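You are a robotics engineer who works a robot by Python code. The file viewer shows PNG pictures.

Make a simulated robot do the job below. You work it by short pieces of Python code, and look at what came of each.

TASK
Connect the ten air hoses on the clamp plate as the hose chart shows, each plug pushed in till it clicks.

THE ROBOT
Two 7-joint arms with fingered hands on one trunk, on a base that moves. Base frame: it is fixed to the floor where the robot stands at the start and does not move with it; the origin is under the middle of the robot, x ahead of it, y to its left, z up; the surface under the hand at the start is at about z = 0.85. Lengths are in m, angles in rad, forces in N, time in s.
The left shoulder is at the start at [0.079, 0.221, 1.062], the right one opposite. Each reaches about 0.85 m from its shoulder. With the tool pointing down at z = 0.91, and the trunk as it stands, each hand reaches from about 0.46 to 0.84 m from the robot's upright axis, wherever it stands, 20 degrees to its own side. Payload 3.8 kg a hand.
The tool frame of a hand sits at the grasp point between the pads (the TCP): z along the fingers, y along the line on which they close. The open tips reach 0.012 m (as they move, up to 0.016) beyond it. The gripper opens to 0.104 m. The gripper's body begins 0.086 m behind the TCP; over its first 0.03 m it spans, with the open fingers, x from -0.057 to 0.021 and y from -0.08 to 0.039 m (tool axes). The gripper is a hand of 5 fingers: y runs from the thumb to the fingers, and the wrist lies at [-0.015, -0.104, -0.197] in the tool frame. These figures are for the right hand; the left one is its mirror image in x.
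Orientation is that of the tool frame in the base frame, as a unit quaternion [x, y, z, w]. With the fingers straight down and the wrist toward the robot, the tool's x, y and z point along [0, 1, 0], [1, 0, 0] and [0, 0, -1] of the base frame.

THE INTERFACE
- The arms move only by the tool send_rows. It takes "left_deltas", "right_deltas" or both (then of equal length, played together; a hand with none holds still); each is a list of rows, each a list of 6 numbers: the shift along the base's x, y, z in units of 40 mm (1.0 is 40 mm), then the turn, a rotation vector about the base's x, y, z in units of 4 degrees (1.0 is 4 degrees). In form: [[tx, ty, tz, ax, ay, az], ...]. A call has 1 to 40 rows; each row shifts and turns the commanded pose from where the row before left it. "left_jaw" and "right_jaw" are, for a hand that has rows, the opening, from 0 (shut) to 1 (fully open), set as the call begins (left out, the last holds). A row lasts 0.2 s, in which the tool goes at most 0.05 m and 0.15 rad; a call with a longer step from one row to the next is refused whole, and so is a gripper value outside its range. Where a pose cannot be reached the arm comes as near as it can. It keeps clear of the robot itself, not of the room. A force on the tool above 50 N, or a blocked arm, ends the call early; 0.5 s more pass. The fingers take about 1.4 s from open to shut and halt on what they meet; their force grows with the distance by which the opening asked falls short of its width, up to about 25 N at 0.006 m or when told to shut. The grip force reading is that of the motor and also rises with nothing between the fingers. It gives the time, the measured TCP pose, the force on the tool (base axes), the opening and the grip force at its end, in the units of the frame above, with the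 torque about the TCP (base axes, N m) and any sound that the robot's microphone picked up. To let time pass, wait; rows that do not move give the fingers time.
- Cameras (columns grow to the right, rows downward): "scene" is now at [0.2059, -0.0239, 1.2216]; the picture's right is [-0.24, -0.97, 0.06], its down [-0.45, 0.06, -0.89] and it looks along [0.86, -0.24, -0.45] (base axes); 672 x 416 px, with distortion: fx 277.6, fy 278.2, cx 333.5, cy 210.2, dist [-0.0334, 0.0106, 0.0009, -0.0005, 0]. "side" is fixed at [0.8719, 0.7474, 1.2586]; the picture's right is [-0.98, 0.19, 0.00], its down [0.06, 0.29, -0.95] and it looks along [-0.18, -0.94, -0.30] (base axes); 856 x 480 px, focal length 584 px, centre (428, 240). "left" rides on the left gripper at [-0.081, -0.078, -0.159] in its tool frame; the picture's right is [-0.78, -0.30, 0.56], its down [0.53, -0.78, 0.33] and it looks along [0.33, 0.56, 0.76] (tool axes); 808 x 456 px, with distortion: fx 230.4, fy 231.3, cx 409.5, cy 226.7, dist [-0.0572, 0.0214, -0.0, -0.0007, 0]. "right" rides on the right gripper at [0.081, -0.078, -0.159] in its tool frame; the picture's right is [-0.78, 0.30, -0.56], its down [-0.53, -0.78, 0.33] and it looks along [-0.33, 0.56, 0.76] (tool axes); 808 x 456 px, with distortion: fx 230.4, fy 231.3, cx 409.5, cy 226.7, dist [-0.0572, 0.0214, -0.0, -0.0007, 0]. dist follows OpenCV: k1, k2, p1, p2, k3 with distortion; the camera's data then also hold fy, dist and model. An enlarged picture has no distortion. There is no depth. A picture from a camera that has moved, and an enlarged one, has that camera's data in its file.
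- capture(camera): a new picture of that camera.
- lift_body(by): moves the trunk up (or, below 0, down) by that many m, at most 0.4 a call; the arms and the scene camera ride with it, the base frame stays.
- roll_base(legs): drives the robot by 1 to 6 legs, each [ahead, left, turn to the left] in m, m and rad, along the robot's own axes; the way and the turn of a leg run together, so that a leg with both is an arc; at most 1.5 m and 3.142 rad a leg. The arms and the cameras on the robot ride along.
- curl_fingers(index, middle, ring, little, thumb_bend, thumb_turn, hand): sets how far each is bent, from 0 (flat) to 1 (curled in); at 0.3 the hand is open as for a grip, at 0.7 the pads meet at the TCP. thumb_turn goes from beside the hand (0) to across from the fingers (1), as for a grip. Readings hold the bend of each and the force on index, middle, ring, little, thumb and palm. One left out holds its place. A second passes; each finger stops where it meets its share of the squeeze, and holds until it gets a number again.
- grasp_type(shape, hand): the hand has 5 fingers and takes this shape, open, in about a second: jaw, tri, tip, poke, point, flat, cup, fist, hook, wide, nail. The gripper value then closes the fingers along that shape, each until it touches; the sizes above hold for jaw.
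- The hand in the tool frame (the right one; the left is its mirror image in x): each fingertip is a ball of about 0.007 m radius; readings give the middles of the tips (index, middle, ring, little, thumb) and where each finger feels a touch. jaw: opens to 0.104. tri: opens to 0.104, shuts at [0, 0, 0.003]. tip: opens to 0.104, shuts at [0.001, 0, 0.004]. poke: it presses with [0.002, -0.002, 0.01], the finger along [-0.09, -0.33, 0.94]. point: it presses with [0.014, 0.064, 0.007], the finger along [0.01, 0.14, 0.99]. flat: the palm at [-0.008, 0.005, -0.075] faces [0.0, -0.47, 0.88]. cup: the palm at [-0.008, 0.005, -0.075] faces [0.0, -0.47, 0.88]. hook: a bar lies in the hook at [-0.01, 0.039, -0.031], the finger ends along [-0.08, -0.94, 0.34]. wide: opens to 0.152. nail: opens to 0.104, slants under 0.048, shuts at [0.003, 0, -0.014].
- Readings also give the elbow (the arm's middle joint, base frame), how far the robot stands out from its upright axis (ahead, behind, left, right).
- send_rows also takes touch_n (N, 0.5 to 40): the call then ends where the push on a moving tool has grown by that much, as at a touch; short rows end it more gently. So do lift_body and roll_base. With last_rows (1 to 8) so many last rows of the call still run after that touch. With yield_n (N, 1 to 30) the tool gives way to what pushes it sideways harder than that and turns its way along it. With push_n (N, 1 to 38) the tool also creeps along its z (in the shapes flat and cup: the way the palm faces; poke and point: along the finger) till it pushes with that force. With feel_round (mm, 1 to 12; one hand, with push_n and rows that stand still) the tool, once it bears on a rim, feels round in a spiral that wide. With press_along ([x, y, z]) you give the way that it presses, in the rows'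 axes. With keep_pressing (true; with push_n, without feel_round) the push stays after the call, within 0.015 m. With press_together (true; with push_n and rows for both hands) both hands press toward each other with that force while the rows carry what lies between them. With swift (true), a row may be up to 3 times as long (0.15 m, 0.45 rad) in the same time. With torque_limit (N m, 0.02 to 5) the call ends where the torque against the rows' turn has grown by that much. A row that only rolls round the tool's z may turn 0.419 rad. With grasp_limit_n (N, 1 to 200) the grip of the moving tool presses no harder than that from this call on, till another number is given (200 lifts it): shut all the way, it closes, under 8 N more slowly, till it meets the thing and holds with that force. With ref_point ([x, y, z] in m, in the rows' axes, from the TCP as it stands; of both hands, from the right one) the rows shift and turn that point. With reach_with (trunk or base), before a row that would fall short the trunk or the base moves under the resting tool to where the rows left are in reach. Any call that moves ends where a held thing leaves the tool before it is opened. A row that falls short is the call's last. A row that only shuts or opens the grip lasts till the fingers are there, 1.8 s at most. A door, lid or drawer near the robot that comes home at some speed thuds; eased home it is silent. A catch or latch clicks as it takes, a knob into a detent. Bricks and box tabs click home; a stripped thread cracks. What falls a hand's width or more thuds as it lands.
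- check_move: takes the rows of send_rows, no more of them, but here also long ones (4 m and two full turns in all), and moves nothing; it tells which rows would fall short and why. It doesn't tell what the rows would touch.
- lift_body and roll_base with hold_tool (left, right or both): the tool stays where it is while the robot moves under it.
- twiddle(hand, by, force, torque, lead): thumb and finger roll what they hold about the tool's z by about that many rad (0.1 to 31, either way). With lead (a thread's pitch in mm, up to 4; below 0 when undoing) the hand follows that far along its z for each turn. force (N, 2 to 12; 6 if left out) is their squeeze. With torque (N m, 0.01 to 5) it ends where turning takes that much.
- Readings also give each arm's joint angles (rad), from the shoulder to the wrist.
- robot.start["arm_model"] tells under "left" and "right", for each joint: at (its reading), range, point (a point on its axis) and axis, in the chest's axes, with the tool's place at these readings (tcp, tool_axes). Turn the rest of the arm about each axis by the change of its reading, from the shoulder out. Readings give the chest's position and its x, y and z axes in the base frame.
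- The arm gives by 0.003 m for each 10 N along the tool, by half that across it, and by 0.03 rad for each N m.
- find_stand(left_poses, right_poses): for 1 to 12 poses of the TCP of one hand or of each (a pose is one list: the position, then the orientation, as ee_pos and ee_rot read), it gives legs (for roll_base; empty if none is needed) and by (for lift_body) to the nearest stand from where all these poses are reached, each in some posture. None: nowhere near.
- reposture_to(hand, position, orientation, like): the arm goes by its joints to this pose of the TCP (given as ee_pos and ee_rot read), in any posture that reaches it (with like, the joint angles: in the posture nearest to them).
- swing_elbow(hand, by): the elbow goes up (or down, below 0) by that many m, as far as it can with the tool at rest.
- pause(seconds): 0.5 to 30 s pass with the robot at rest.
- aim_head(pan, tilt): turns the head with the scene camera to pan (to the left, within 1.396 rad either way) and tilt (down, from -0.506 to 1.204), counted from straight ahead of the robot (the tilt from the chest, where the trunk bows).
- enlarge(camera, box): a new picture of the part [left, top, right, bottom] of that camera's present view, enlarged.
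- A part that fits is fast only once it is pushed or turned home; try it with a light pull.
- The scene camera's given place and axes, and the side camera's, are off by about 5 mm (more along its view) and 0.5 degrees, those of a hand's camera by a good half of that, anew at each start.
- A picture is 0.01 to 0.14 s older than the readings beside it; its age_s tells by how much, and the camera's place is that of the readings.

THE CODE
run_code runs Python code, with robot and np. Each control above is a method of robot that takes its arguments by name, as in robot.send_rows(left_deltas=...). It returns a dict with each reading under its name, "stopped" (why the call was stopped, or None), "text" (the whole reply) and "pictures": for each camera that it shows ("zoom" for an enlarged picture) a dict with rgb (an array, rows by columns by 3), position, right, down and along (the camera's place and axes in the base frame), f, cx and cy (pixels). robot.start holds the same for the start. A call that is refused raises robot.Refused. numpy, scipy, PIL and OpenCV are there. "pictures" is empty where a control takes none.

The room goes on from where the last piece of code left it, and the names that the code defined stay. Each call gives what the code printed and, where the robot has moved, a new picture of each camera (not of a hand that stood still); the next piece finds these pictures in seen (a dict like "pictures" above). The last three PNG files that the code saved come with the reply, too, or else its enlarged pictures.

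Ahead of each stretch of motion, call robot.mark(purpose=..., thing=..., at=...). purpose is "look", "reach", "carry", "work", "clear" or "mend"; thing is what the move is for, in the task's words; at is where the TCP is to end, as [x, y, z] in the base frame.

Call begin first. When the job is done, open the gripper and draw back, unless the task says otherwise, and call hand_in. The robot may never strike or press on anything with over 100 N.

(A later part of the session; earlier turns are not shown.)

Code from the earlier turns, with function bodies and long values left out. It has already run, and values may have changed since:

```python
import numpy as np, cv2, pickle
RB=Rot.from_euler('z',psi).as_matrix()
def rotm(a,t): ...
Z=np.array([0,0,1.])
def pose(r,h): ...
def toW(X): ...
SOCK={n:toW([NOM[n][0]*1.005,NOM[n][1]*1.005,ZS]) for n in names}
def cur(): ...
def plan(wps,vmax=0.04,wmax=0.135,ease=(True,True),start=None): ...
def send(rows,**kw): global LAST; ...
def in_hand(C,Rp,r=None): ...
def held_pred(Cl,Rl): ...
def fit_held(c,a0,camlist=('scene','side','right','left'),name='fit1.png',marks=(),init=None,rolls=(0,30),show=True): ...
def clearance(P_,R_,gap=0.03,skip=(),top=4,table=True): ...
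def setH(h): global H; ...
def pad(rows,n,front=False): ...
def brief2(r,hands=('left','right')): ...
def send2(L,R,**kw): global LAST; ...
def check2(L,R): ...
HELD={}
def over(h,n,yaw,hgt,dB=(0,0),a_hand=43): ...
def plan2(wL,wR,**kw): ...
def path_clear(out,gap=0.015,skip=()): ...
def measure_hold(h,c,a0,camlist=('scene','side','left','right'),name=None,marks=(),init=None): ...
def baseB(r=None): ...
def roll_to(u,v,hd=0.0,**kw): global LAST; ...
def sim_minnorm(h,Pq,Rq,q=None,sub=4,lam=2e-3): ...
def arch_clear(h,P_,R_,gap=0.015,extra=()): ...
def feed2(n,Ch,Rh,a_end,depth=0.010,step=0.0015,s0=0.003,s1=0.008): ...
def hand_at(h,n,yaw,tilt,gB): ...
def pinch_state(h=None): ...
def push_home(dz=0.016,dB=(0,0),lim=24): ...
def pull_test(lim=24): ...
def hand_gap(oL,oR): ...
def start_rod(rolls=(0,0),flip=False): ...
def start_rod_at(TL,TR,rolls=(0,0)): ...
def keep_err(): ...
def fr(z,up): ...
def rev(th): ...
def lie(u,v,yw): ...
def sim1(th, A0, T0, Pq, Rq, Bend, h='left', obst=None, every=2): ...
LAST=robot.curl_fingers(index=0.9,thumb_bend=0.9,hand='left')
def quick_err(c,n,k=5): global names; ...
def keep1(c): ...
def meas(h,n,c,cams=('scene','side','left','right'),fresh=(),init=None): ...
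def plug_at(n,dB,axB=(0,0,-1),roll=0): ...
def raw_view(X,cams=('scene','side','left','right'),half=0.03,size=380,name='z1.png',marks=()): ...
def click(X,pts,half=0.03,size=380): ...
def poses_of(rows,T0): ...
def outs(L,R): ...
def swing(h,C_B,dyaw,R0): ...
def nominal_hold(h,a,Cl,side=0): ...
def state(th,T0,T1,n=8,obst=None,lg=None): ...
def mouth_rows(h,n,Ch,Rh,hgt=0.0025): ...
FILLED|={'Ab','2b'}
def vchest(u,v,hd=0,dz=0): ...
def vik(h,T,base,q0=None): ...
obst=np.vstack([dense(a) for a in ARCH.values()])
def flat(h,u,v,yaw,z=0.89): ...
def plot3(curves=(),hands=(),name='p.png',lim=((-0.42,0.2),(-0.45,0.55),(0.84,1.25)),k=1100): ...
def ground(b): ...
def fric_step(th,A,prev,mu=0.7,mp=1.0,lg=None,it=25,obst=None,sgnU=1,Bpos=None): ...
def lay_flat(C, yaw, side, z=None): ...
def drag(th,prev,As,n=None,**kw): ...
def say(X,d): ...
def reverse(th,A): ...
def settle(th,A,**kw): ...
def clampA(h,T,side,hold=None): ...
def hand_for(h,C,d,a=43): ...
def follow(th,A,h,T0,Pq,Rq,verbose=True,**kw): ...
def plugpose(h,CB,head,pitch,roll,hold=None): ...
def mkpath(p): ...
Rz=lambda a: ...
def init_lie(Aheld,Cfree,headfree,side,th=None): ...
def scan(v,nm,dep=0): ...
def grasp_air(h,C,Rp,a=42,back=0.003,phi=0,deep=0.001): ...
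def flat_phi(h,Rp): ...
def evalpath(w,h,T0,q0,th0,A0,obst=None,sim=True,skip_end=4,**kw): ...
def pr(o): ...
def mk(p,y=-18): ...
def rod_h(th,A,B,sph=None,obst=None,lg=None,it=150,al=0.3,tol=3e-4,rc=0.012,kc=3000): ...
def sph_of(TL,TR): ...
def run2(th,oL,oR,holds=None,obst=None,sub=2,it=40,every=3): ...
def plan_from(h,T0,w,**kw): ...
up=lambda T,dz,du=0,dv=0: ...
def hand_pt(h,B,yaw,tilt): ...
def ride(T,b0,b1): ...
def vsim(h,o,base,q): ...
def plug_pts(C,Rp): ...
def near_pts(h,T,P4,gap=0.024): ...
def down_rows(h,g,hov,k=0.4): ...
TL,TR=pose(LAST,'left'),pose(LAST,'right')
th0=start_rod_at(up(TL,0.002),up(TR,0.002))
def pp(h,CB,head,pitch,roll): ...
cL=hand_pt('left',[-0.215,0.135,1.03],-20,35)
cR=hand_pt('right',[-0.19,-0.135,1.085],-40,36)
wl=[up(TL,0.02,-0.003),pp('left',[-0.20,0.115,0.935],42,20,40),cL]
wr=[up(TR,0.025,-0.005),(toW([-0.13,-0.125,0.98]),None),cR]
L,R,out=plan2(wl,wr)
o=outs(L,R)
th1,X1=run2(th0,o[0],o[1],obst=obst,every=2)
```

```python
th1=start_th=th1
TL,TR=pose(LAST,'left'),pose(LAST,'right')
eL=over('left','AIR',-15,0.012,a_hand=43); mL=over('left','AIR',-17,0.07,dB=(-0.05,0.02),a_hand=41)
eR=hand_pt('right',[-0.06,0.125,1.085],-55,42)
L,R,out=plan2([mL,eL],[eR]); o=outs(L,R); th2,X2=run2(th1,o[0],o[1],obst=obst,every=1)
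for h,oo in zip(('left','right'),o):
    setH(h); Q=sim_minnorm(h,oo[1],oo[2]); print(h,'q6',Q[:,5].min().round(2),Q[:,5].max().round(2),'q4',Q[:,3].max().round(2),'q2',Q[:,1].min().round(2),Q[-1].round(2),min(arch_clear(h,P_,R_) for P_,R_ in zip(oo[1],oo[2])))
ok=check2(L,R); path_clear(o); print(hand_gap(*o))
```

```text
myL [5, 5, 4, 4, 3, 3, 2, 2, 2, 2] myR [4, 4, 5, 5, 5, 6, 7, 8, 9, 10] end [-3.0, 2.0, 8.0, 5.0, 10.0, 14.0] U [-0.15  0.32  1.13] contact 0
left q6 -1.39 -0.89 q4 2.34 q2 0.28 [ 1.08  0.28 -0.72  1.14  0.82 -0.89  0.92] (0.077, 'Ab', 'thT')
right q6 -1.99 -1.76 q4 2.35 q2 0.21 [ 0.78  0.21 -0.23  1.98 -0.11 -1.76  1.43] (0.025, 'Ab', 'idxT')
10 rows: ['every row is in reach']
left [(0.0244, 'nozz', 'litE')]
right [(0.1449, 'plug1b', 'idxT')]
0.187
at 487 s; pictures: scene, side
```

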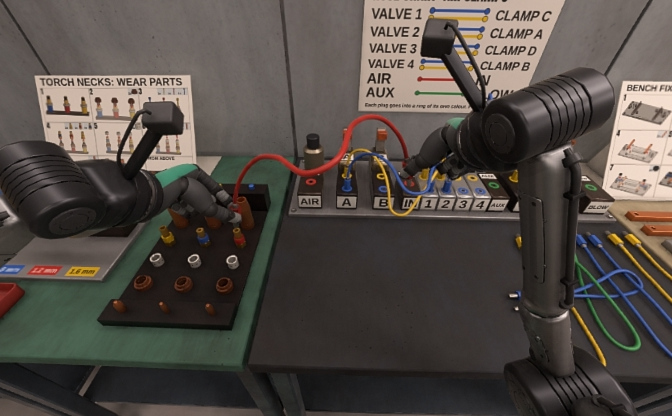

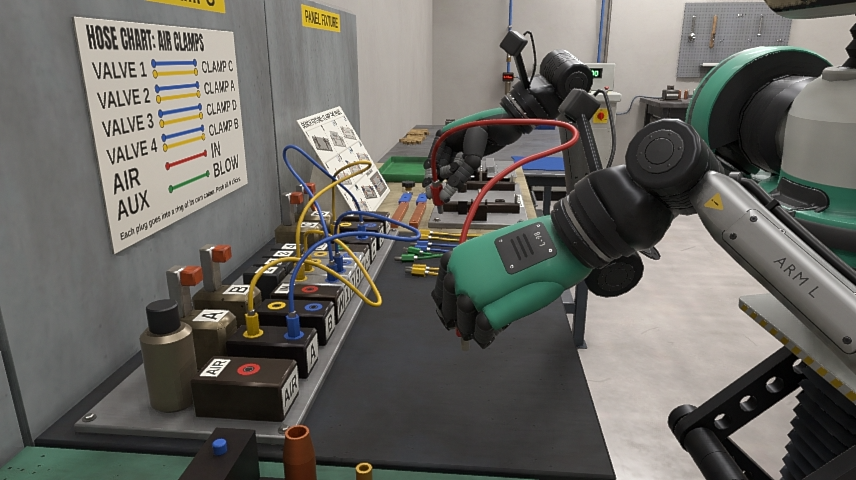

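```python
for yaw,tilt,z in ((-70,40,1.085),(-80,42,1.08),(-90,44,1.07)):
    eR=hand_pt('right',[-0.03,0.12,z],yaw,tilt)
    L,R,out=plan2([mL,eL],[(toW([-0.12,0.15,1.10]),None),eR]); o=outs(L,R); print(yaw); th2,X2=run2(th1,o[0],o[1],obst=obst,every=1)
    Q=sim_minnorm('right',o[1][1],o[1][2]); print('   q6',Q[:,5].min().round(2),Q[-1].round(2),min(arch_clear('right',P_,R_) for P_,R_ in zip(o[1][1],o[1][2])))
```

```text
-70
   myL [5, 5, 4, 4, 3, 3, 3, 2, 2, 2] myR [4, 4, 4, 4, 4, 4, 4, 4, 5, 5] end [-2.0, 2.0, 7.0, 7.0, 5.0, 16.0] U [-0.13  0.3   1.13] contact 0
   q6 -2.0 [ 0.92  0.16 -0.34  1.76 -0.3  -1.85  1.62] (0.032, 'Ab', 'idxT')
-80
   myL [5, 5, 4, 4, 3, 3, 3, 2, 2, 2] myR [4, 4, 3, 3, 3, 2, 2, 2, 2, 2] end [-2.0, 2.0, 8.0, 7.0, 2.0, 17.0] U [-0.14  0.3   1.12] contact 0
   q6 -2.01 [ 0.94  0.12 -0.4   1.7  -0.43 -1.9   1.77] (0.032, 'Ab', 'idxT')
-90
   myL [5, 5, 4, 4, 3, 3, 3, 2, 2, 2] myR [4, 3, 3, 2, 2, 1, 0, 0, -1, -1] end [-2.0, 2.0, 8.0, 7.0, -1.0, 17.0] U [-0.14  0.29  1.11] contact 0
   q6 -2.01 [ 0.95  0.07 -0.44  1.61 -0.56 -1.95  1.92] (0.031, 'Ab', 'lit2')
at 487 s; pictures: none, as the robot has not moved
```

```python
eR=hand_pt('right',[-0.025,0.12,1.075],-80,44)
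L,R,out=plan2([mL,eL],[(toW([-0.12,0.15,1.095]),None),eR],vmax=0.034); o=outs(L,R); th2,X2=run2(th1,o[0],o[1],obst=obst,every=2)
if check2(L,R):
    send2(L+[[0]*6],R+[[0]*6],left_jaw=0.0,right_jaw=0.0,grasp_limit_n=24)
    for h in ('left','right'): pinch_state(h)
    ChL,RhL,off=meas('left','AIR','r',cams=('scene','left','right'),fresh=('right',))
    raw_view(SOCK['AIR']+Z*0.015,half=0.03,size=330)
```

```text
myL [5, 4, 4, 3, 3, 2] myR [4, 3, 3, 2, 2, 1] end [-2.0, 2.0, 8.0, 7.0, 1.0, 17.0] U [-0.14  0.29  1.12] contact 0
11 rows: ['every row is in reach']
t 490.2 stop: None []
   L [0.024  0.3537 0.9555] F [0.3 0.2 0.1] gap 0.0078 ff [10.9, 0.0, 0.0, 0.0, 10.8, 0.0] q [ 1.07  0.27 -0.7   1.14  0.8  -0.9   0.92] elb [-0.42  0.57  1.03]
   R [-0.0274  0.1192  1.0769] F [ 0.4  0.3 -0.5] gap 0.0107 ff [21.5, 0.0, 0.0, 0.0, 21.6, 0.0] q [ 0.93  0.16 -0.43  1.71 -0.4  -1.87  1.83] elb [-0.39  0.04  1.  ]
   left pinch: tips dx -0.0004 dy 0.0242 dz 0.0011 force 10.9 10.8
   right pinch: tips dx 0.0013 dy 0.0230 dz 0.0021 force 21.5 21.6
held: Cl [0.0002 0.0014 0.0051] a -44.9 side 2.0 axisB [ 0.0047  0.0365 -0.9993] tipB [0.0262 0.3519 0.9236] grip at -0.0020 [43, 29] [-0.3  0.   0.3 -0. ] 0.58
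  off [ 0.0012 -0.0001  0.0128] tilt 2.1
at 490 s; pictures: scene, right, left, side, left.png, z1.png
```

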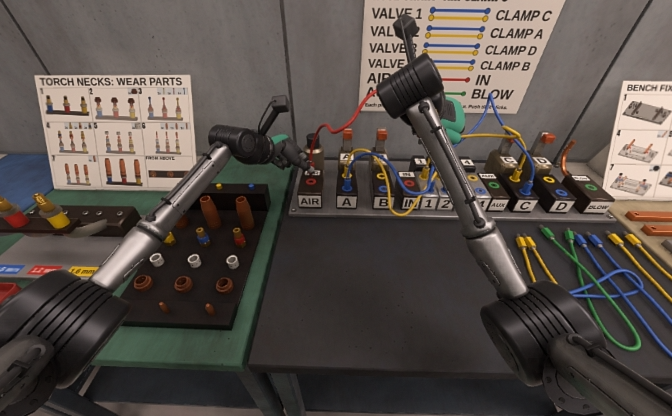

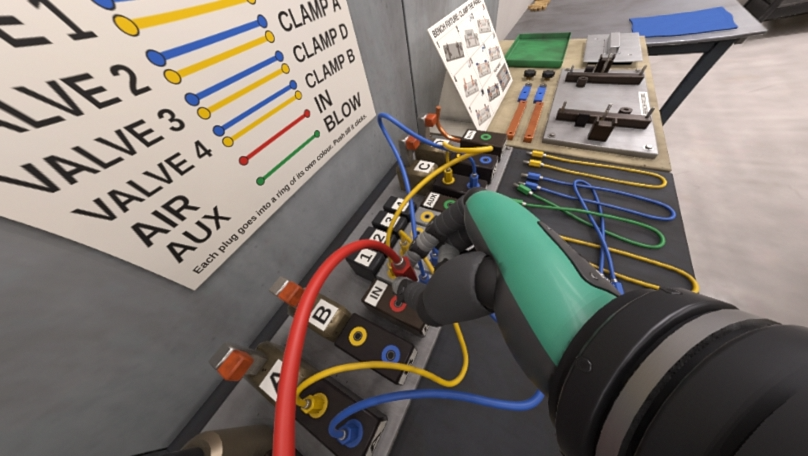

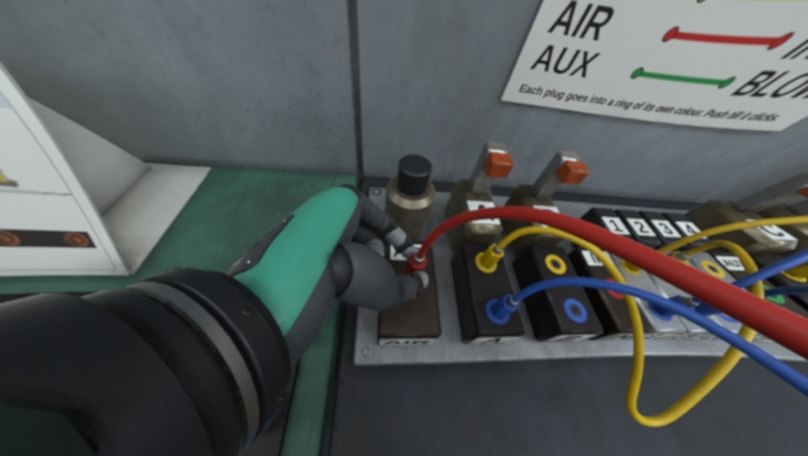

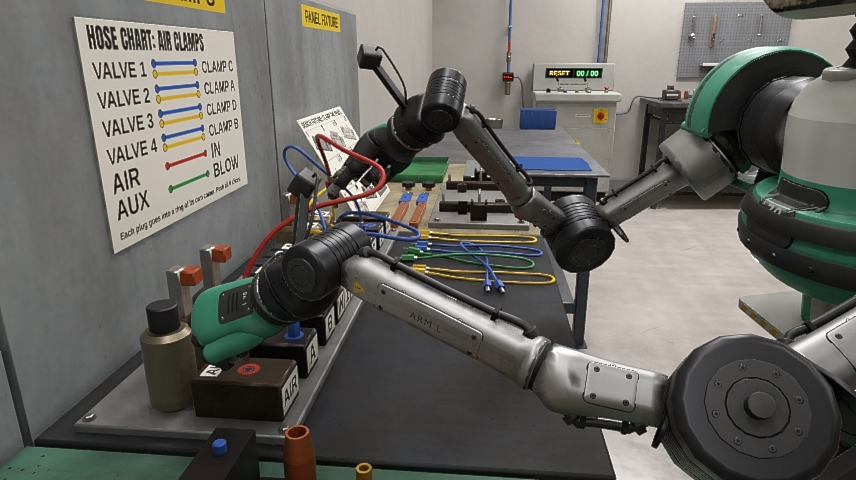

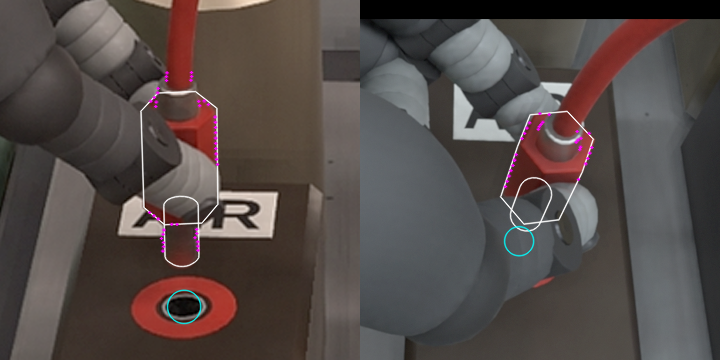

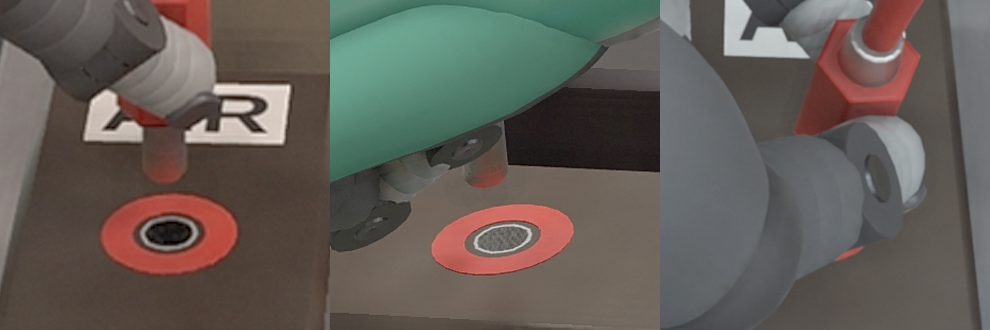

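```python
X=SOCK['AIR']+Z*0.015
Pt,r1=click(X,{'scene':(164,175),'side':(486,179)},0.03,330); Ps_,r2=click(X,{'scene':(169,232),'side':(503,239)},0.03,330)
print((Pt-Ps_)@RB,r1,r2,(Ps_-SOCK['AIR'])@RB)
```

```text
[0.0017 0.0003 0.012 ] [0.3, 0.3] [0.1, 0.1] [-0.      0.0001  0.    ]
at 490 s; pictures: 3444_zoom.png, 3446_zoom.png, 3448_zoom.png
```

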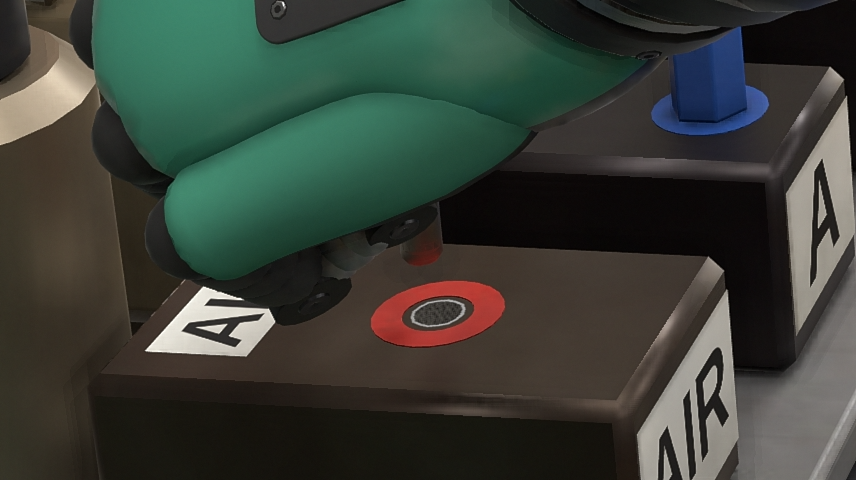

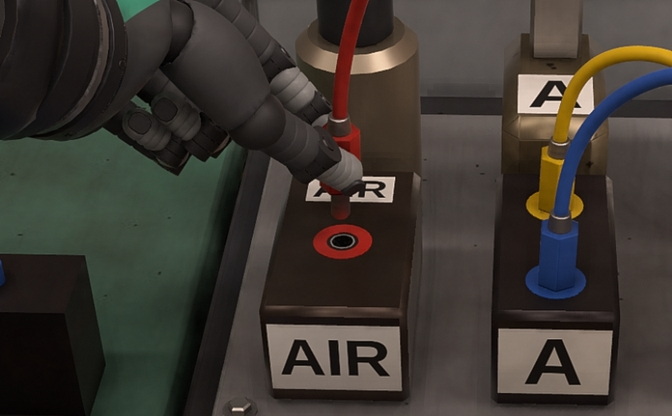

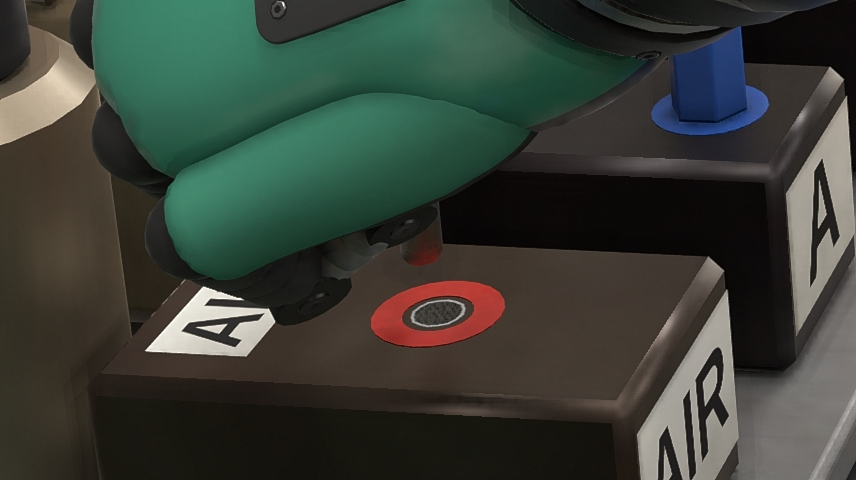

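```python
def insert(h,n,Ch,Rh,touch=8.5,lim=22):
    setH(h); HELD[h]=in_hand(Ch,Rh)
    send(mouth_rows(h,n,Ch,Rh)+[[0]*6],jaw=0.0,grasp_limit_n=lim,touch_n=4)
    Ch,Rh=held_pred(*HELD[h]); print('  mouth off',((Ch+Rh[:,2]*0.028-SOCK[n])@RB).round(4))
    rows,Ps=feed2(n,Ch,Rh,44); r=send(rows+[[0]*6]*2,touch_n=touch,jaw=0.0,grasp_limit_n=lim); pinch_state()
    Ch,Rh=held_pred(*HELD[h]); off=(Ch+Rh[:,2]*0.028-SOCK[n])@RB; print('  fed off',off.round(4)); return off
robot.mark(purpose='work',thing='red plug into AIR',at=[float(x) for x in SOCK['AIR']+Z*0.017])
ChL=ChL+RB@np.array([0.0003,0.0002,-0.0004])
off=insert('left','AIR',ChL,RhL); raw_view(SOCK['AIR']+Z*0.015,half=0.03,size=330)
```

```text
t 491.4 stop: None | tcpB [0.0242 0.3525 0.944 ] F [ 0.  -0.4 -0.1] gap 0.0079 ff [9.7, 0.0, 0.0, 0.0, 9.7, 0.1] q [ 1.06  0.26 -0.7   1.14  0.8  -0.88  0.92] []
  mouth off [ 0.0017 -0.001   0.0009]
hand tilt 42.9 -> 44.0 [(0.0148, 'nozz', 'litE'), (0.0126, 'nozz', 'litE'), (0.0107, 'nozz', 'palmT')] seated [(0.0047, 'nozz', 'palmT')]
t 493.8 stop: None | tcpB [0.0224 0.3544 0.9342] F [ 1.7 -0.4  3.1] gap 0.0075 ff [23.3, 0.1, 0.0, 0.1, 21.3, 0.0] q [ 1.03  0.27 -0.69  1.14  0.81 -0.85  0.9 ] []
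   left pinch: tips dx 0.0009 dy 0.0231 dz 0.0010 force 23.3 21.3
  fed off [ 0.0003  0.0002 -0.0088]
at 498 s; pictures: scene, left, side, z1.png
```

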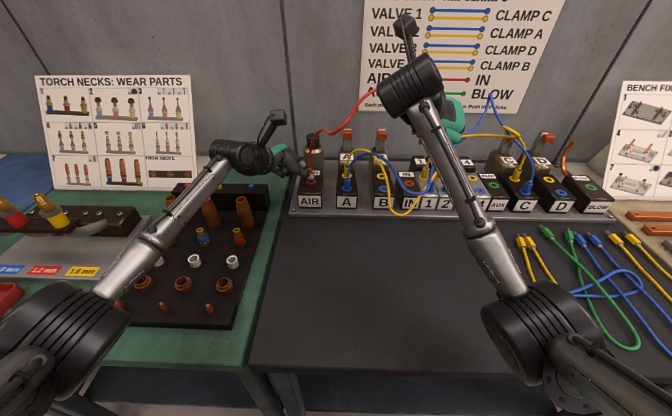

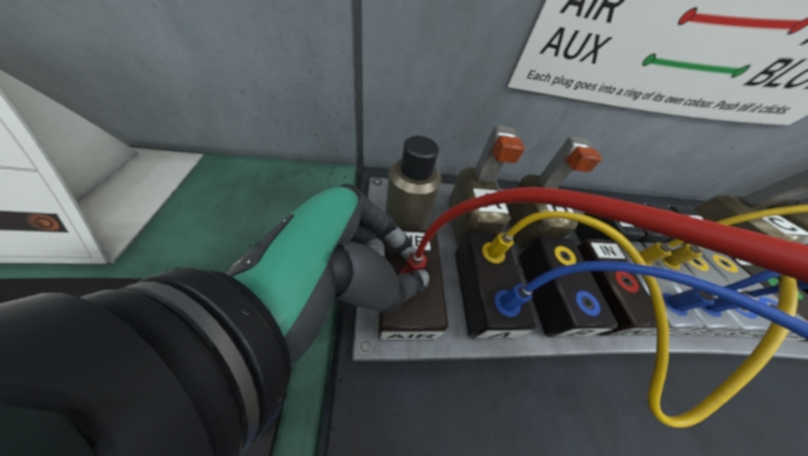

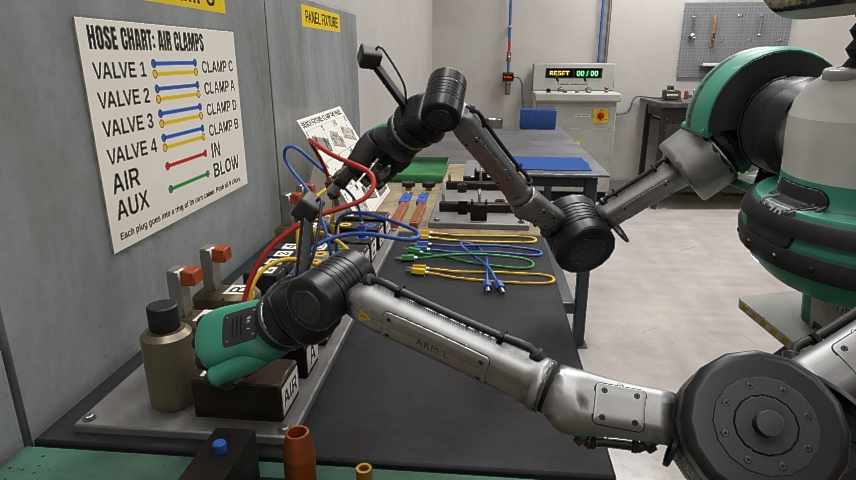

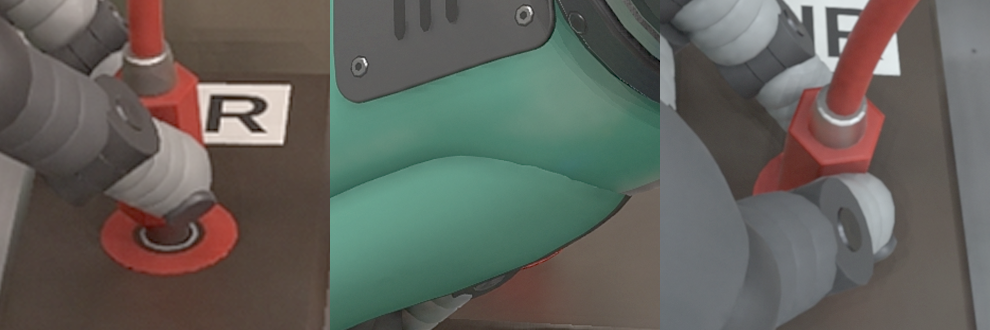

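```python
setH('left'); ok=push_home(dz=0.016,lim=22); print('snap',ok)
if ok: pull_test(lim=22)
pinch_state('right'); raw_view(SOCK['AIR']+Z*0.015,half=0.03,size=330)
```

```text
t 503.0 stop: None | tcpB [0.0221 0.3546 0.9261] F [ 1.1 -0.9 12. ] gap 0.0074 ff [23.5, 0.1, 0.0, 0.0, 23.3, 0.0] q [ 1.03  0.28 -0.71  1.12  0.83 -0.81  0.89] ['heard: snap']
   left pinch: tips dx 0.0009 dy 0.0231 dz 0.0010 force 23.5 23.3
snap True
t 504.5 stop: None | tcpB [0.0239 0.3535 0.9274] F [-2.3 -1.2 -2.5] gap 0.0069 ff [18.7, 0.0, 0.0, 0.0, 21.5, 0.0] q [ 1.04  0.27 -0.71  1.12  0.83 -0.83  0.9 ] []
  pull [-2.3 -1.2 -2.5] rise 0.0013
   right pinch: tips dx 0.0016 dy 0.0226 dz 0.0008 force 21.5 21.6
at 507 s; pictures: scene, left, side, z1.png
```

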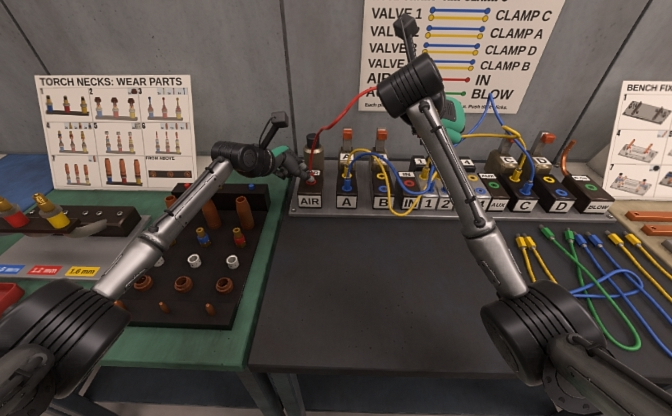

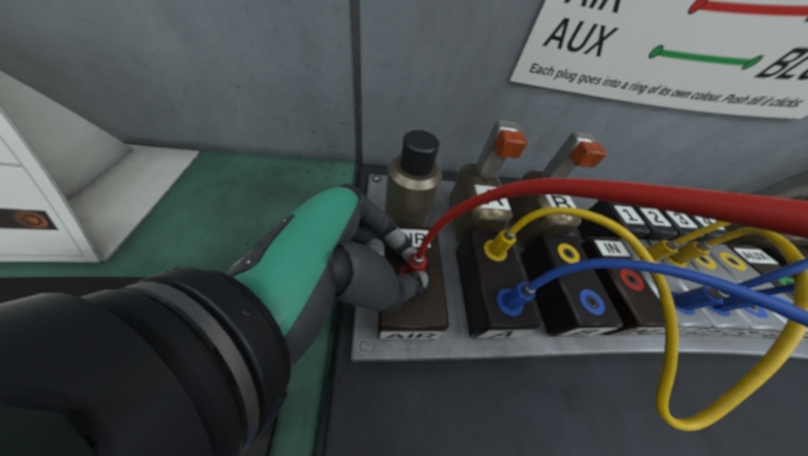

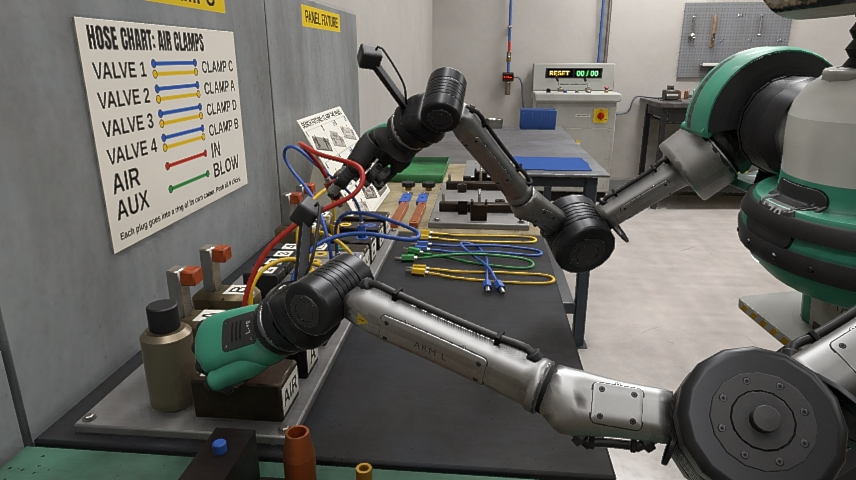

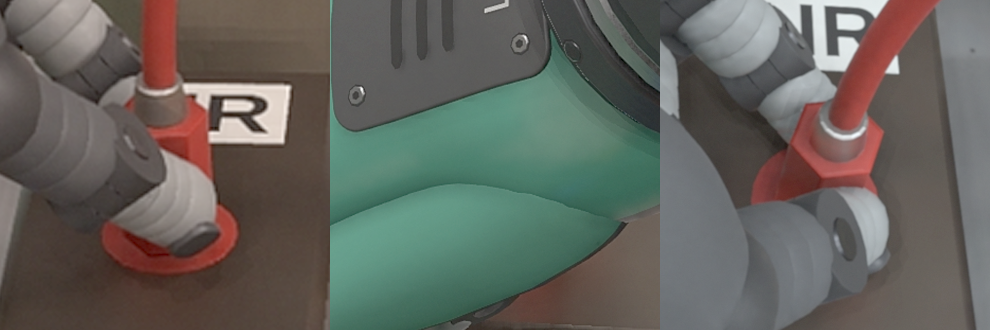

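```python
FILLED.add('AIR'); keep_err(); setH('right')
ChR,RhR=measure_hold('right','r',47,camlist=('scene','side','right'),init=held_pred(*HELD['right']),name='b.png')
def release_rows(h,dist=0.03):
    setH(h); P_,R_=cur(); return [[0]*6]*2+plan([(P_-R_[:,2]*dist,R_)],vmax=0.015)[0]
def release_path(h,wps,dist=0.03,**kw):
    setH(h); P_,R_=cur(); return [[0]*6]*2+plan([(P_-R_[:,2]*dist,R_)]+wps,**kw)[0]
PL,RL_=pose(LAST,'left')
L=release_path('left',[(toW([-0.08,0.40,1.02]),None),(toW([-0.20,0.40,1.04]),RL_)])
setH('right'); eR=over('right','IN',-110,0.014,a_hand=44); mR=over('right','IN',-107,0.075,dB=(-0.008,0.004),a_hand=45)
R=plan([mR,eR],vmax=0.025)[0]; print(len(L),len(R)); R=pad(R,len(L)+2,front=True) if len(R)<len(L)+2 else R
o=outs(L,R); path_clear(o,skip=('AIR',)); print(hand_gap(*o)); Q=sim_minnorm('right',o[1][1],o[1][2]); print(Q[:,5].min(),Q[-1].round(2)); check2(L,R)
```

```text
held: Cl [0.0009 0.0008 0.0054] a 65.8 side 3.3 axisB [-0.3545 -0.1251 -0.9266] tipB [-0.0326  0.1147  1.0473] grip at -0.0001 [18, 37, 36] [-0.4 -0.2 -0.1  0.   0.4 -0.2] 0.66
11 9
left [(0.0034, 'nozz', 'litE')]
right [(0.0156, 'plug1b', 'idx1')]
0.146
-1.8661492722304478 [ 1.09 -0.07 -0.42  0.9  -0.62 -1.76  2.45]
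13 rows: ['every row is in reach']
at 507 s; pictures: scene, side, b.png
```

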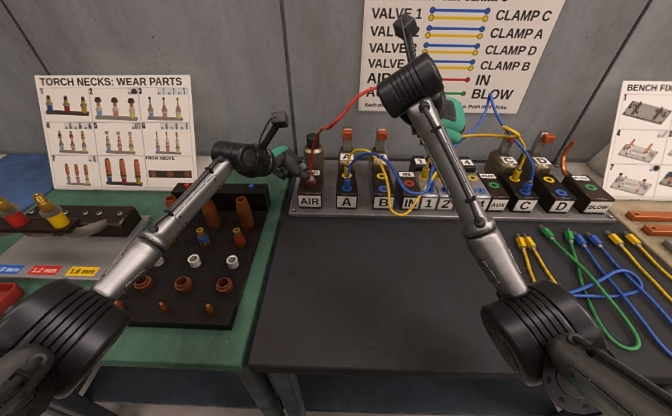

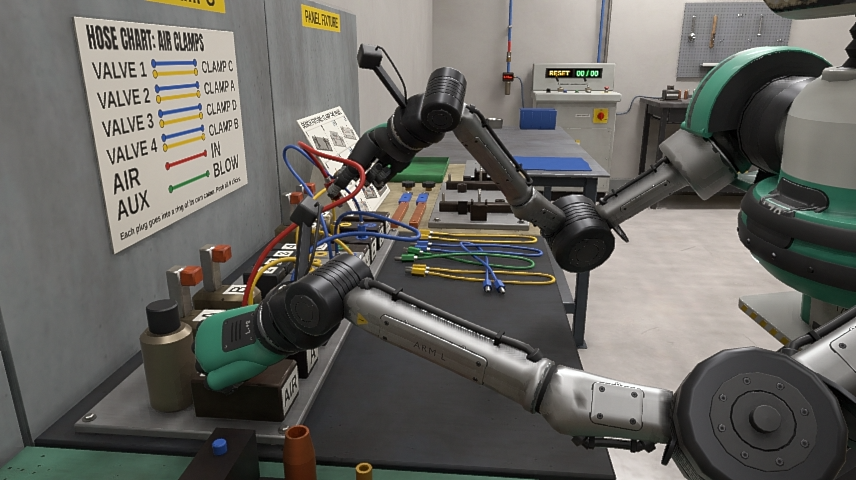

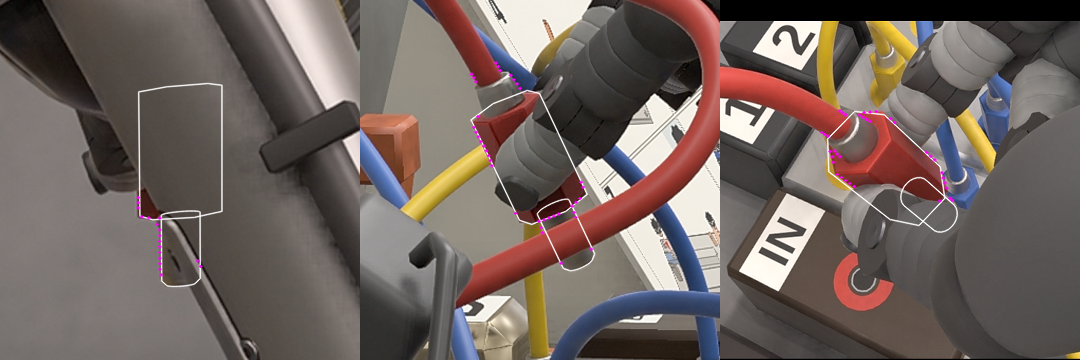

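```python
setH('right')
for yaw in (-105,-110,-118):
    for tilt in (44,50,55,60):
        T=hand_at('right','IN',yaw,tilt,[0,0,0.015]); print(yaw,tilt,clearance(*T,0.015,top=3,table=False),vik('right',T,tuple(baseB()))[0].round(2),arch_clear('right',*T))
```

```text
-105 44 [(0.0023, 'plug1b', 'mid2'), (0.0071, 'valves', 'idxT'), (0.0237, 'B', 'th0')] [ 0.97 -0.06 -0.41  1.   -0.69 -1.71  2.37] (-0.027, 'Ab', 'wristT')
-105 50 [(0.0034, 'plug1b', 'mid2'), (0.0072, 'valves', 'idxT'), (0.023, 'B', 'th0')] [ 0.91 -0.06 -0.42  1.06 -0.77 -1.66  2.44] (-0.013, 'Ab', 'wristT')
-105 55 [(0.0042, 'plug1b', 'mid2'), (0.0058, 'valves', 'ring2'), (0.0221, 'B', 'th0')] [ 0.87 -0.05 -0.43  1.09 -0.83 -1.62  2.51] (-0.012, 'Ay', 'mid2')
-105 60 [(0.0017, 'valves', 'ring2'), (0.0048, 'plug1b', 'mid2'), (0.021, 'B', 'th1')] [ 0.83 -0.05 -0.44  1.1  -0.9  -1.58  2.58] (-0.009, 'Ay', 'mid2')
-110 44 [(0.0061, 'plug1b', 'mid2'), (0.0071, 'valves', 'idxT'), (0.0238, 'B', 'th0')] [ 1.04 -0.09 -0.42  0.87 -0.69 -1.74  2.46] (-0.027, 'Ab', 'wristT')
-110 50 [(0.0069, 'plug1b', 'idx1'), (0.0072, 'valves', 'idxT'), (0.0218, 'B', 'lit1')] [ 0.98 -0.09 -0.42  0.93 -0.78 -1.7   2.53] (-0.012, 'Ab', 'wristT')
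-110 55 [(0.0059, 'valves', 'ring2'), (0.0072, 'plug1b', 'idx1'), (0.0192, 'B', 'lit1')] [ 0.94 -0.09 -0.43  0.96 -0.84 -1.67  2.59] (-0.009, 'Ay', 'mid2')
-110 60 [(0.0019, 'valves', 'ring2'), (0.0076, 'plug1b', 'idx1'), (0.0167, 'B', 'lit0')] [ 0.9  -0.09 -0.45  0.98 -0.91 -1.64  2.66] (-0.01, 'Ay', 'litE')
-118 44 [(0.0071, 'valves', 'idxT'), (0.0101, 'plug1b', 'idx1'), (0.0198, 'B', 'lit1')] [ 1.2  -0.15 -0.44  0.57 -0.64 -1.76  2.64] (-0.027, 'Ab', 'wristT')
-118 50 [(0.0072, 'valves', 'idxT'), (0.011, 'plug1b', 'idx1'), (0.0145, 'B', 'lit1')] [ 1.13 -0.15 -0.44  0.65 -0.74 -1.75  2.7 ] (-0.012, 'Ab', 'wristT')
-118 55 [(0.006, 'valves', 'ring2'), (0.011, 'B', 'lit1'), (0.0116, 'plug1b', 'idx1')] [ 1.09 -0.15 -0.45  0.68 -0.81 -1.73  2.75] (-0.005, 'Ay', 'palm0')
-118 60 [(0.002, 'valves', 'ring2'), (0.0082, 'B', 'lit0'), (0.0121, 'plug1b', 'idx1')] [ 1.05 -0.15 -0.47  0.7  -0.87 -1.71  2.82] (-0.01, 'Ay', 'palm0')
at 507 s; pictures: none, as the robot has not moved
```

```python
L=release_path('left',[(toW([-0.06,0.385,1.02]),None),(toW([-0.20,0.40,1.04]),RL_)],dist=0.025)
setH('right'); eR=over('right','IN',-108,0.014,a_hand=52); mR=over('right','IN',-104,0.075,dB=(-0.004,0.006),a_hand=51)
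R=plan([mR,eR],vmax=0.022)[0]; R=pad(R,len(L)+1,front=True) if len(R)<len(L)+1 else R
o=outs(L,R); path_clear(o,skip=('AIR',))
if check2(L,R):
    robot.mark(purpose='carry',thing='red plug to IN',at=[float(x) for x in eR[0]])
    send2(L,R+[[0]*6],left_jaw=0.24,right_jaw=0.0,grasp_limit_n=24); pinch_state('right')
    ChR,RhR,off=meas('right','IN','r',cams=('side','left','right'),fresh=('left',))
    raw_view(SOCK['IN']+Z*0.02,half=0.035,size=330)
```

```text
left [(0.0031, 'nozz', 'litE')]
right [(0.0135, 'plug1b', 'mid2')]
12 rows: ['every row is in reach']
t 510.9 stop: None []
   L [-0.2018  0.401   1.0428] F [-0.4 -0.5 -1.1] gap 0.0243 ff [0.0, 0.0, 0.1, 0.0, 0.0, 0.1] q [ 0.66  0.84 -0.44  2.26  0.89 -1.22  1.36] elb [-0.55  0.72  1.02]
   R [0.0274 0.1065 0.9536] F [-0.3  0.4  0.4] gap 0.011 ff [22.1, 0.0, 0.1, 0.0, 22.2, 0.0] q [ 0.97 -0.04 -0.45  1.05 -0.7  -1.71  2.51] elb [-0.38  0.1   1.01]
   right pinch: tips dx -0.0009 dy 0.0226 dz 0.0008 force 22.1 22.2
held: Cl [0.0009 0.0016 0.0048] a 60.0 side -0.8 axisB [-0.1075  0.1143 -0.9876] tipB [0.0281 0.107  0.9236] grip at -0.0018 [31, 2, 29] [-0.6 -0.1 -0.  -0.   0.6 -0.2] 0.73
  off [0.0031 0.001  0.0128] tilt 9.0
at 513 s; pictures: scene, right, left, side, right.png, z1.png
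```

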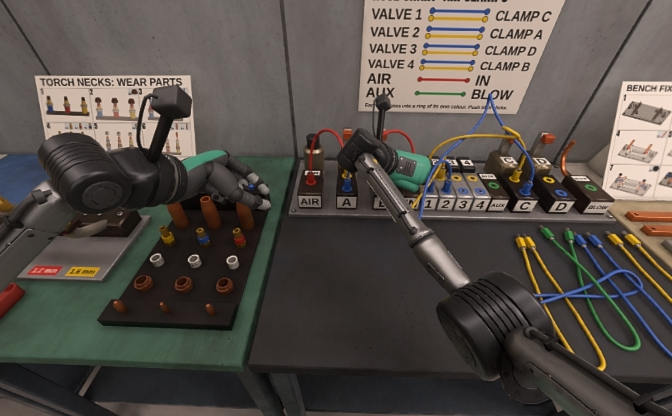

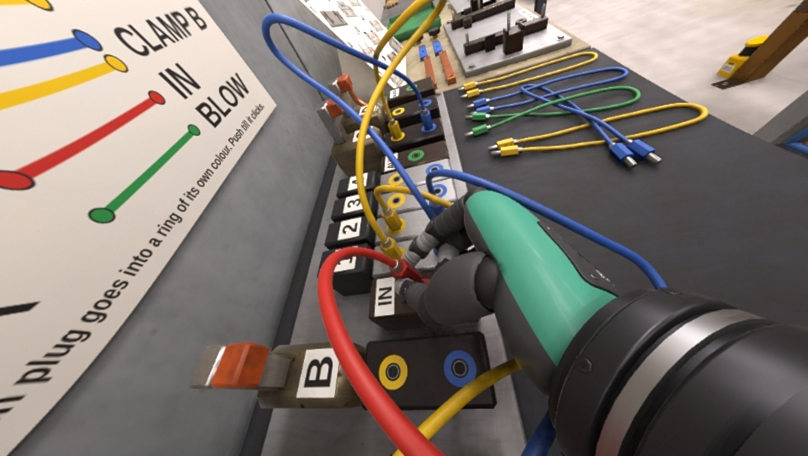

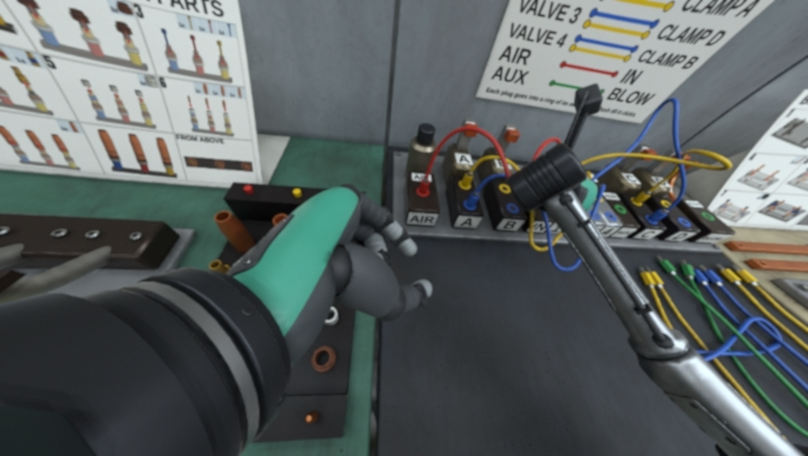

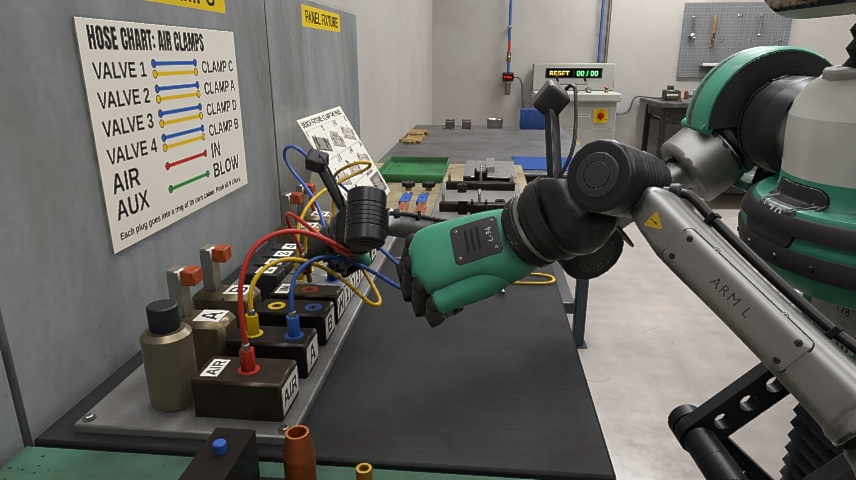

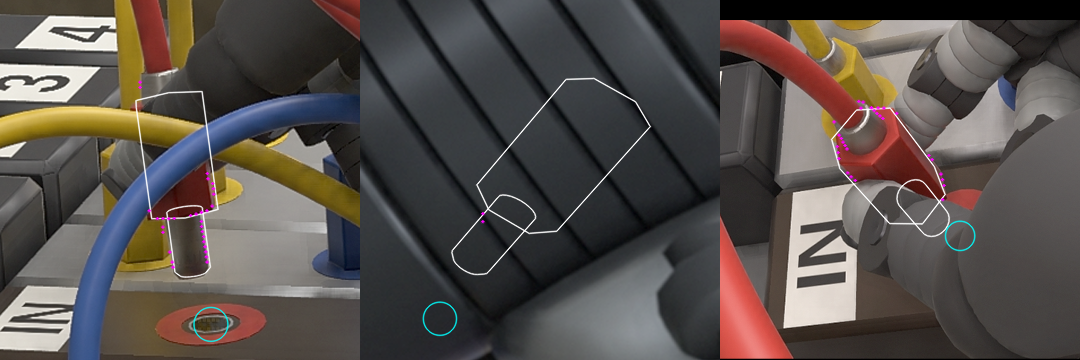

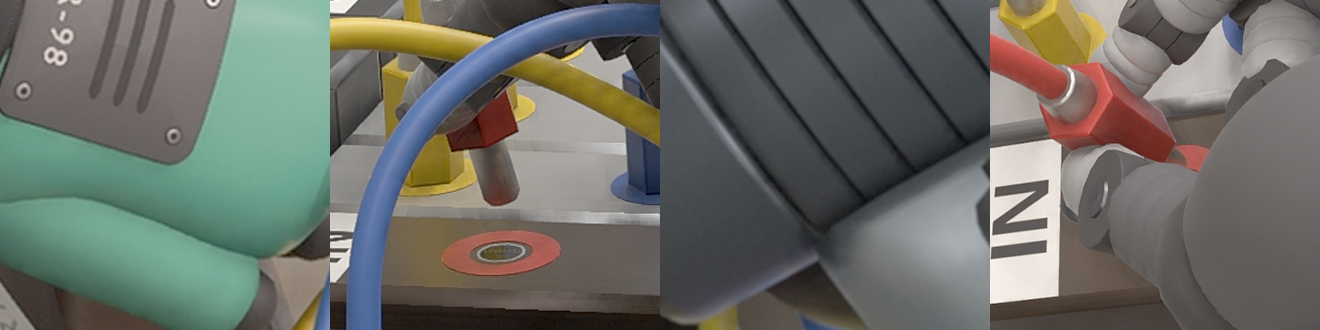

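```python
HELD['right']=nominal_hold('right',68,HELD['right'][0])
ChR,RhR,off=meas('right','IN','r',cams=('side','right'))
r=robot.capture(camera='side'); print(r['text'][:200])
```

```text
held: Cl [-0.0013  0.0018  0.005 ] a 63.1 side 8.3 axisB [-0.2052 -0.0216 -0.9785] tipB [0.0241 0.1035 0.922 ] grip at -0.0038 [29, 33] [-0.5 -0.1  0.5 -0.1] 0.55
  off [-0.0009 -0.0025  0.0113] tilt 11.9
taken
at 513 s; pictures: right.png
```

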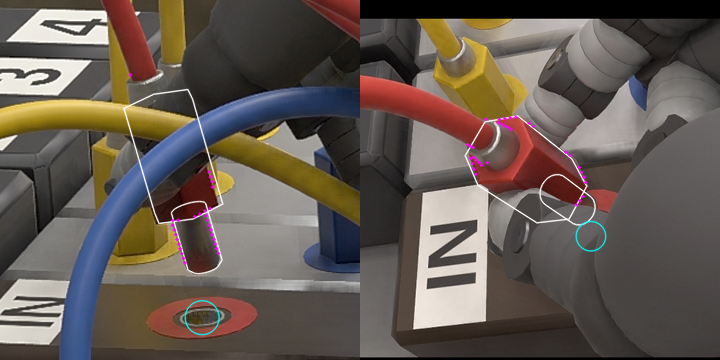

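```python
r=quick_err('right','IN',k=4); print(r[1:],r[0].round(4))
for a,sd in ((63,8),(66,0),(66,4)):
    HELD['right']=nominal_hold('right',a,[0,0.0015,0.005],sd)
    for ro in (0,30):
        C0,R0=held_pred(*HELD['right']); Ch,Rh=fit_held('r',44,camlist=('side','right'),init=(C0,R0@rotm(Z,np.radians(ro))),name='b%d.png'%ro,marks=[(SOCK['IN'],0.004)]); print('    off',((Ch+Rh[:,2]*0.028-SOCK['IN'])@RB).round(4))
raw_view(SOCK['IN']+Z*0.035,cams=('side','right'),half=0.035,size=520)
```

```text
(2, np.float64(0.8751434876440978)) [-0.0011  0.0012 -0.0004 -0.0049 -0.0033  0.0026]
held: Cl [-0.001   0.0012  0.0049] a 62.9 side 8.5 axisB [-0.2023 -0.0246 -0.979 ] tipB [0.0245 0.104  0.9224] grip at -0.0034 [29, 32] [-0. -0.  0.  0.] 0.45
    off [-0.0005 -0.002   0.0116]
held: Cl [-0.0012  0.0006  0.0056] a 64.0 side 6.4 axisB [-0.2093  0.0148 -0.9777] tipB [0.0249 0.1055 0.9218] grip at -0.0039 [23, 35] [-0.5  0.   0.5 -0.2] 0.72
    off [-0.0001 -0.0005  0.011 ]
held: Cl [-0.0009  0.0013  0.005 ] a 62.8 side 8.8 axisB [-0.2024 -0.0316 -0.9788] tipB [0.0246 0.1036 0.9223] grip at -0.0035 [32, 31] [-0.1 -0.1  0.   0. ] 0.5
    off [-0.0004 -0.0024  0.0115]
held: Cl [-0.0009  0.0013  0.005 ] a 62.8 side 8.6 axisB [-0.201  -0.0272 -0.9792] tipB [0.0246 0.1037 0.9223] grip at -0.0035 [31, 33] [-0. -0. -0.  0.] 0.5
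    off [-0.0004 -0.0023  0.0115]
held: Cl [-0.0009  0.0013  0.005 ] a 62.5 side 9.0 axisB [-0.1986 -0.0363 -0.9794] tipB [0.0247 0.1035 0.9223] grip at -0.0035 [31, 32] [-0.1 -0.   0.   0. ] 0.51
    off [-0.0003 -0.0025  0.0115]
held: Cl [-0.0011  0.0016  0.0057] a 64.2 side 8.2 axisB [-0.2219 -0.0148 -0.975 ] tipB [0.0244 0.1037 0.9219] grip at -0.0039 [37, 34] [-0.1 -0.2  0.1  0.2] 0.58
    off [-0.0006 -0.0023  0.0111]
at 513 s; pictures: b0.png, b30.png, z1.png
```

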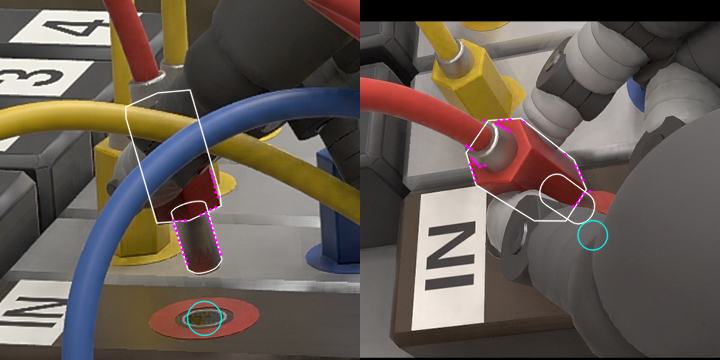

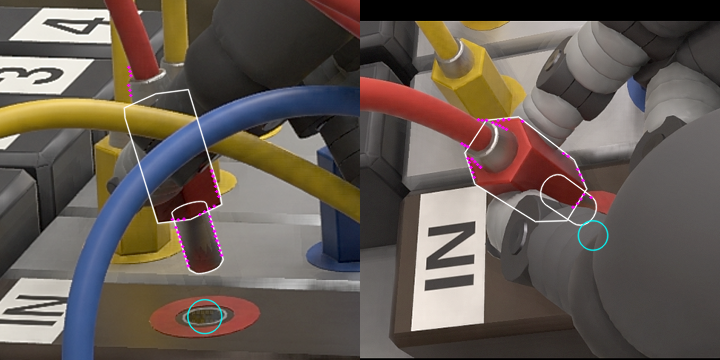

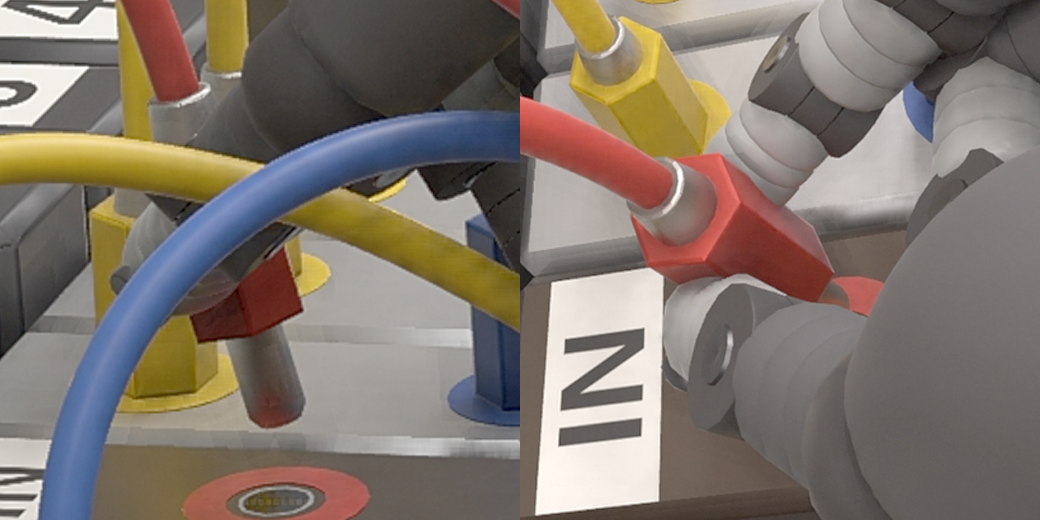

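```python
ChR,RhR=plug_at('IN',[-0.0004,-0.002,0.0115],(-0.203,-0.022,-0.979)); setH('right'); HELD['right']=in_hand(ChR,RhR)
robot.mark(purpose='work',thing='red plug into IN',at=[float(x) for x in SOCK['IN']+Z*0.017])
send(mouth_rows('right','IN',ChR,RhR,hgt=0.003)+[[0]*6],jaw=0.0,grasp_limit_n=24,touch_n=4)
Ch,Rh=held_pred(*HELD['right']); print('  mouth off',((Ch+Rh[:,2]*0.028-SOCK['IN'])@RB).round(4))
ChR,RhR,off=meas('right','IN','r',cams=('side','right'))
raw_view(SOCK['IN']+Z*0.02,cams=('side','right'),half=0.03,size=420)
```

```text
t 514.5 stop: None | tcpB [0.0285 0.1086 0.9463] F [ 0.1  0.  -0.1] gap 0.0099 ff [22.5, 0.0, 0.0, 0.0, 22.5, 0.0] q [ 0.97 -0.04 -0.46  1.03 -0.7  -1.7   2.53] []
  mouth off [0.0007 0.0001 0.0042]
held: Cl [-0.0008  0.001   0.0054] a 64.9 side 5.6 axisB [-0.224   0.0314 -0.9741] tipB [0.0256 0.1076 0.915 ] grip at -0.0013 [38, 31] [ 0.1  0.1 -0.2 -0. ] 0.57
  off [0.0006 0.0016 0.0042] tilt 13.1
at 515 s; pictures: scene, right, side, right.png, z1.png
```

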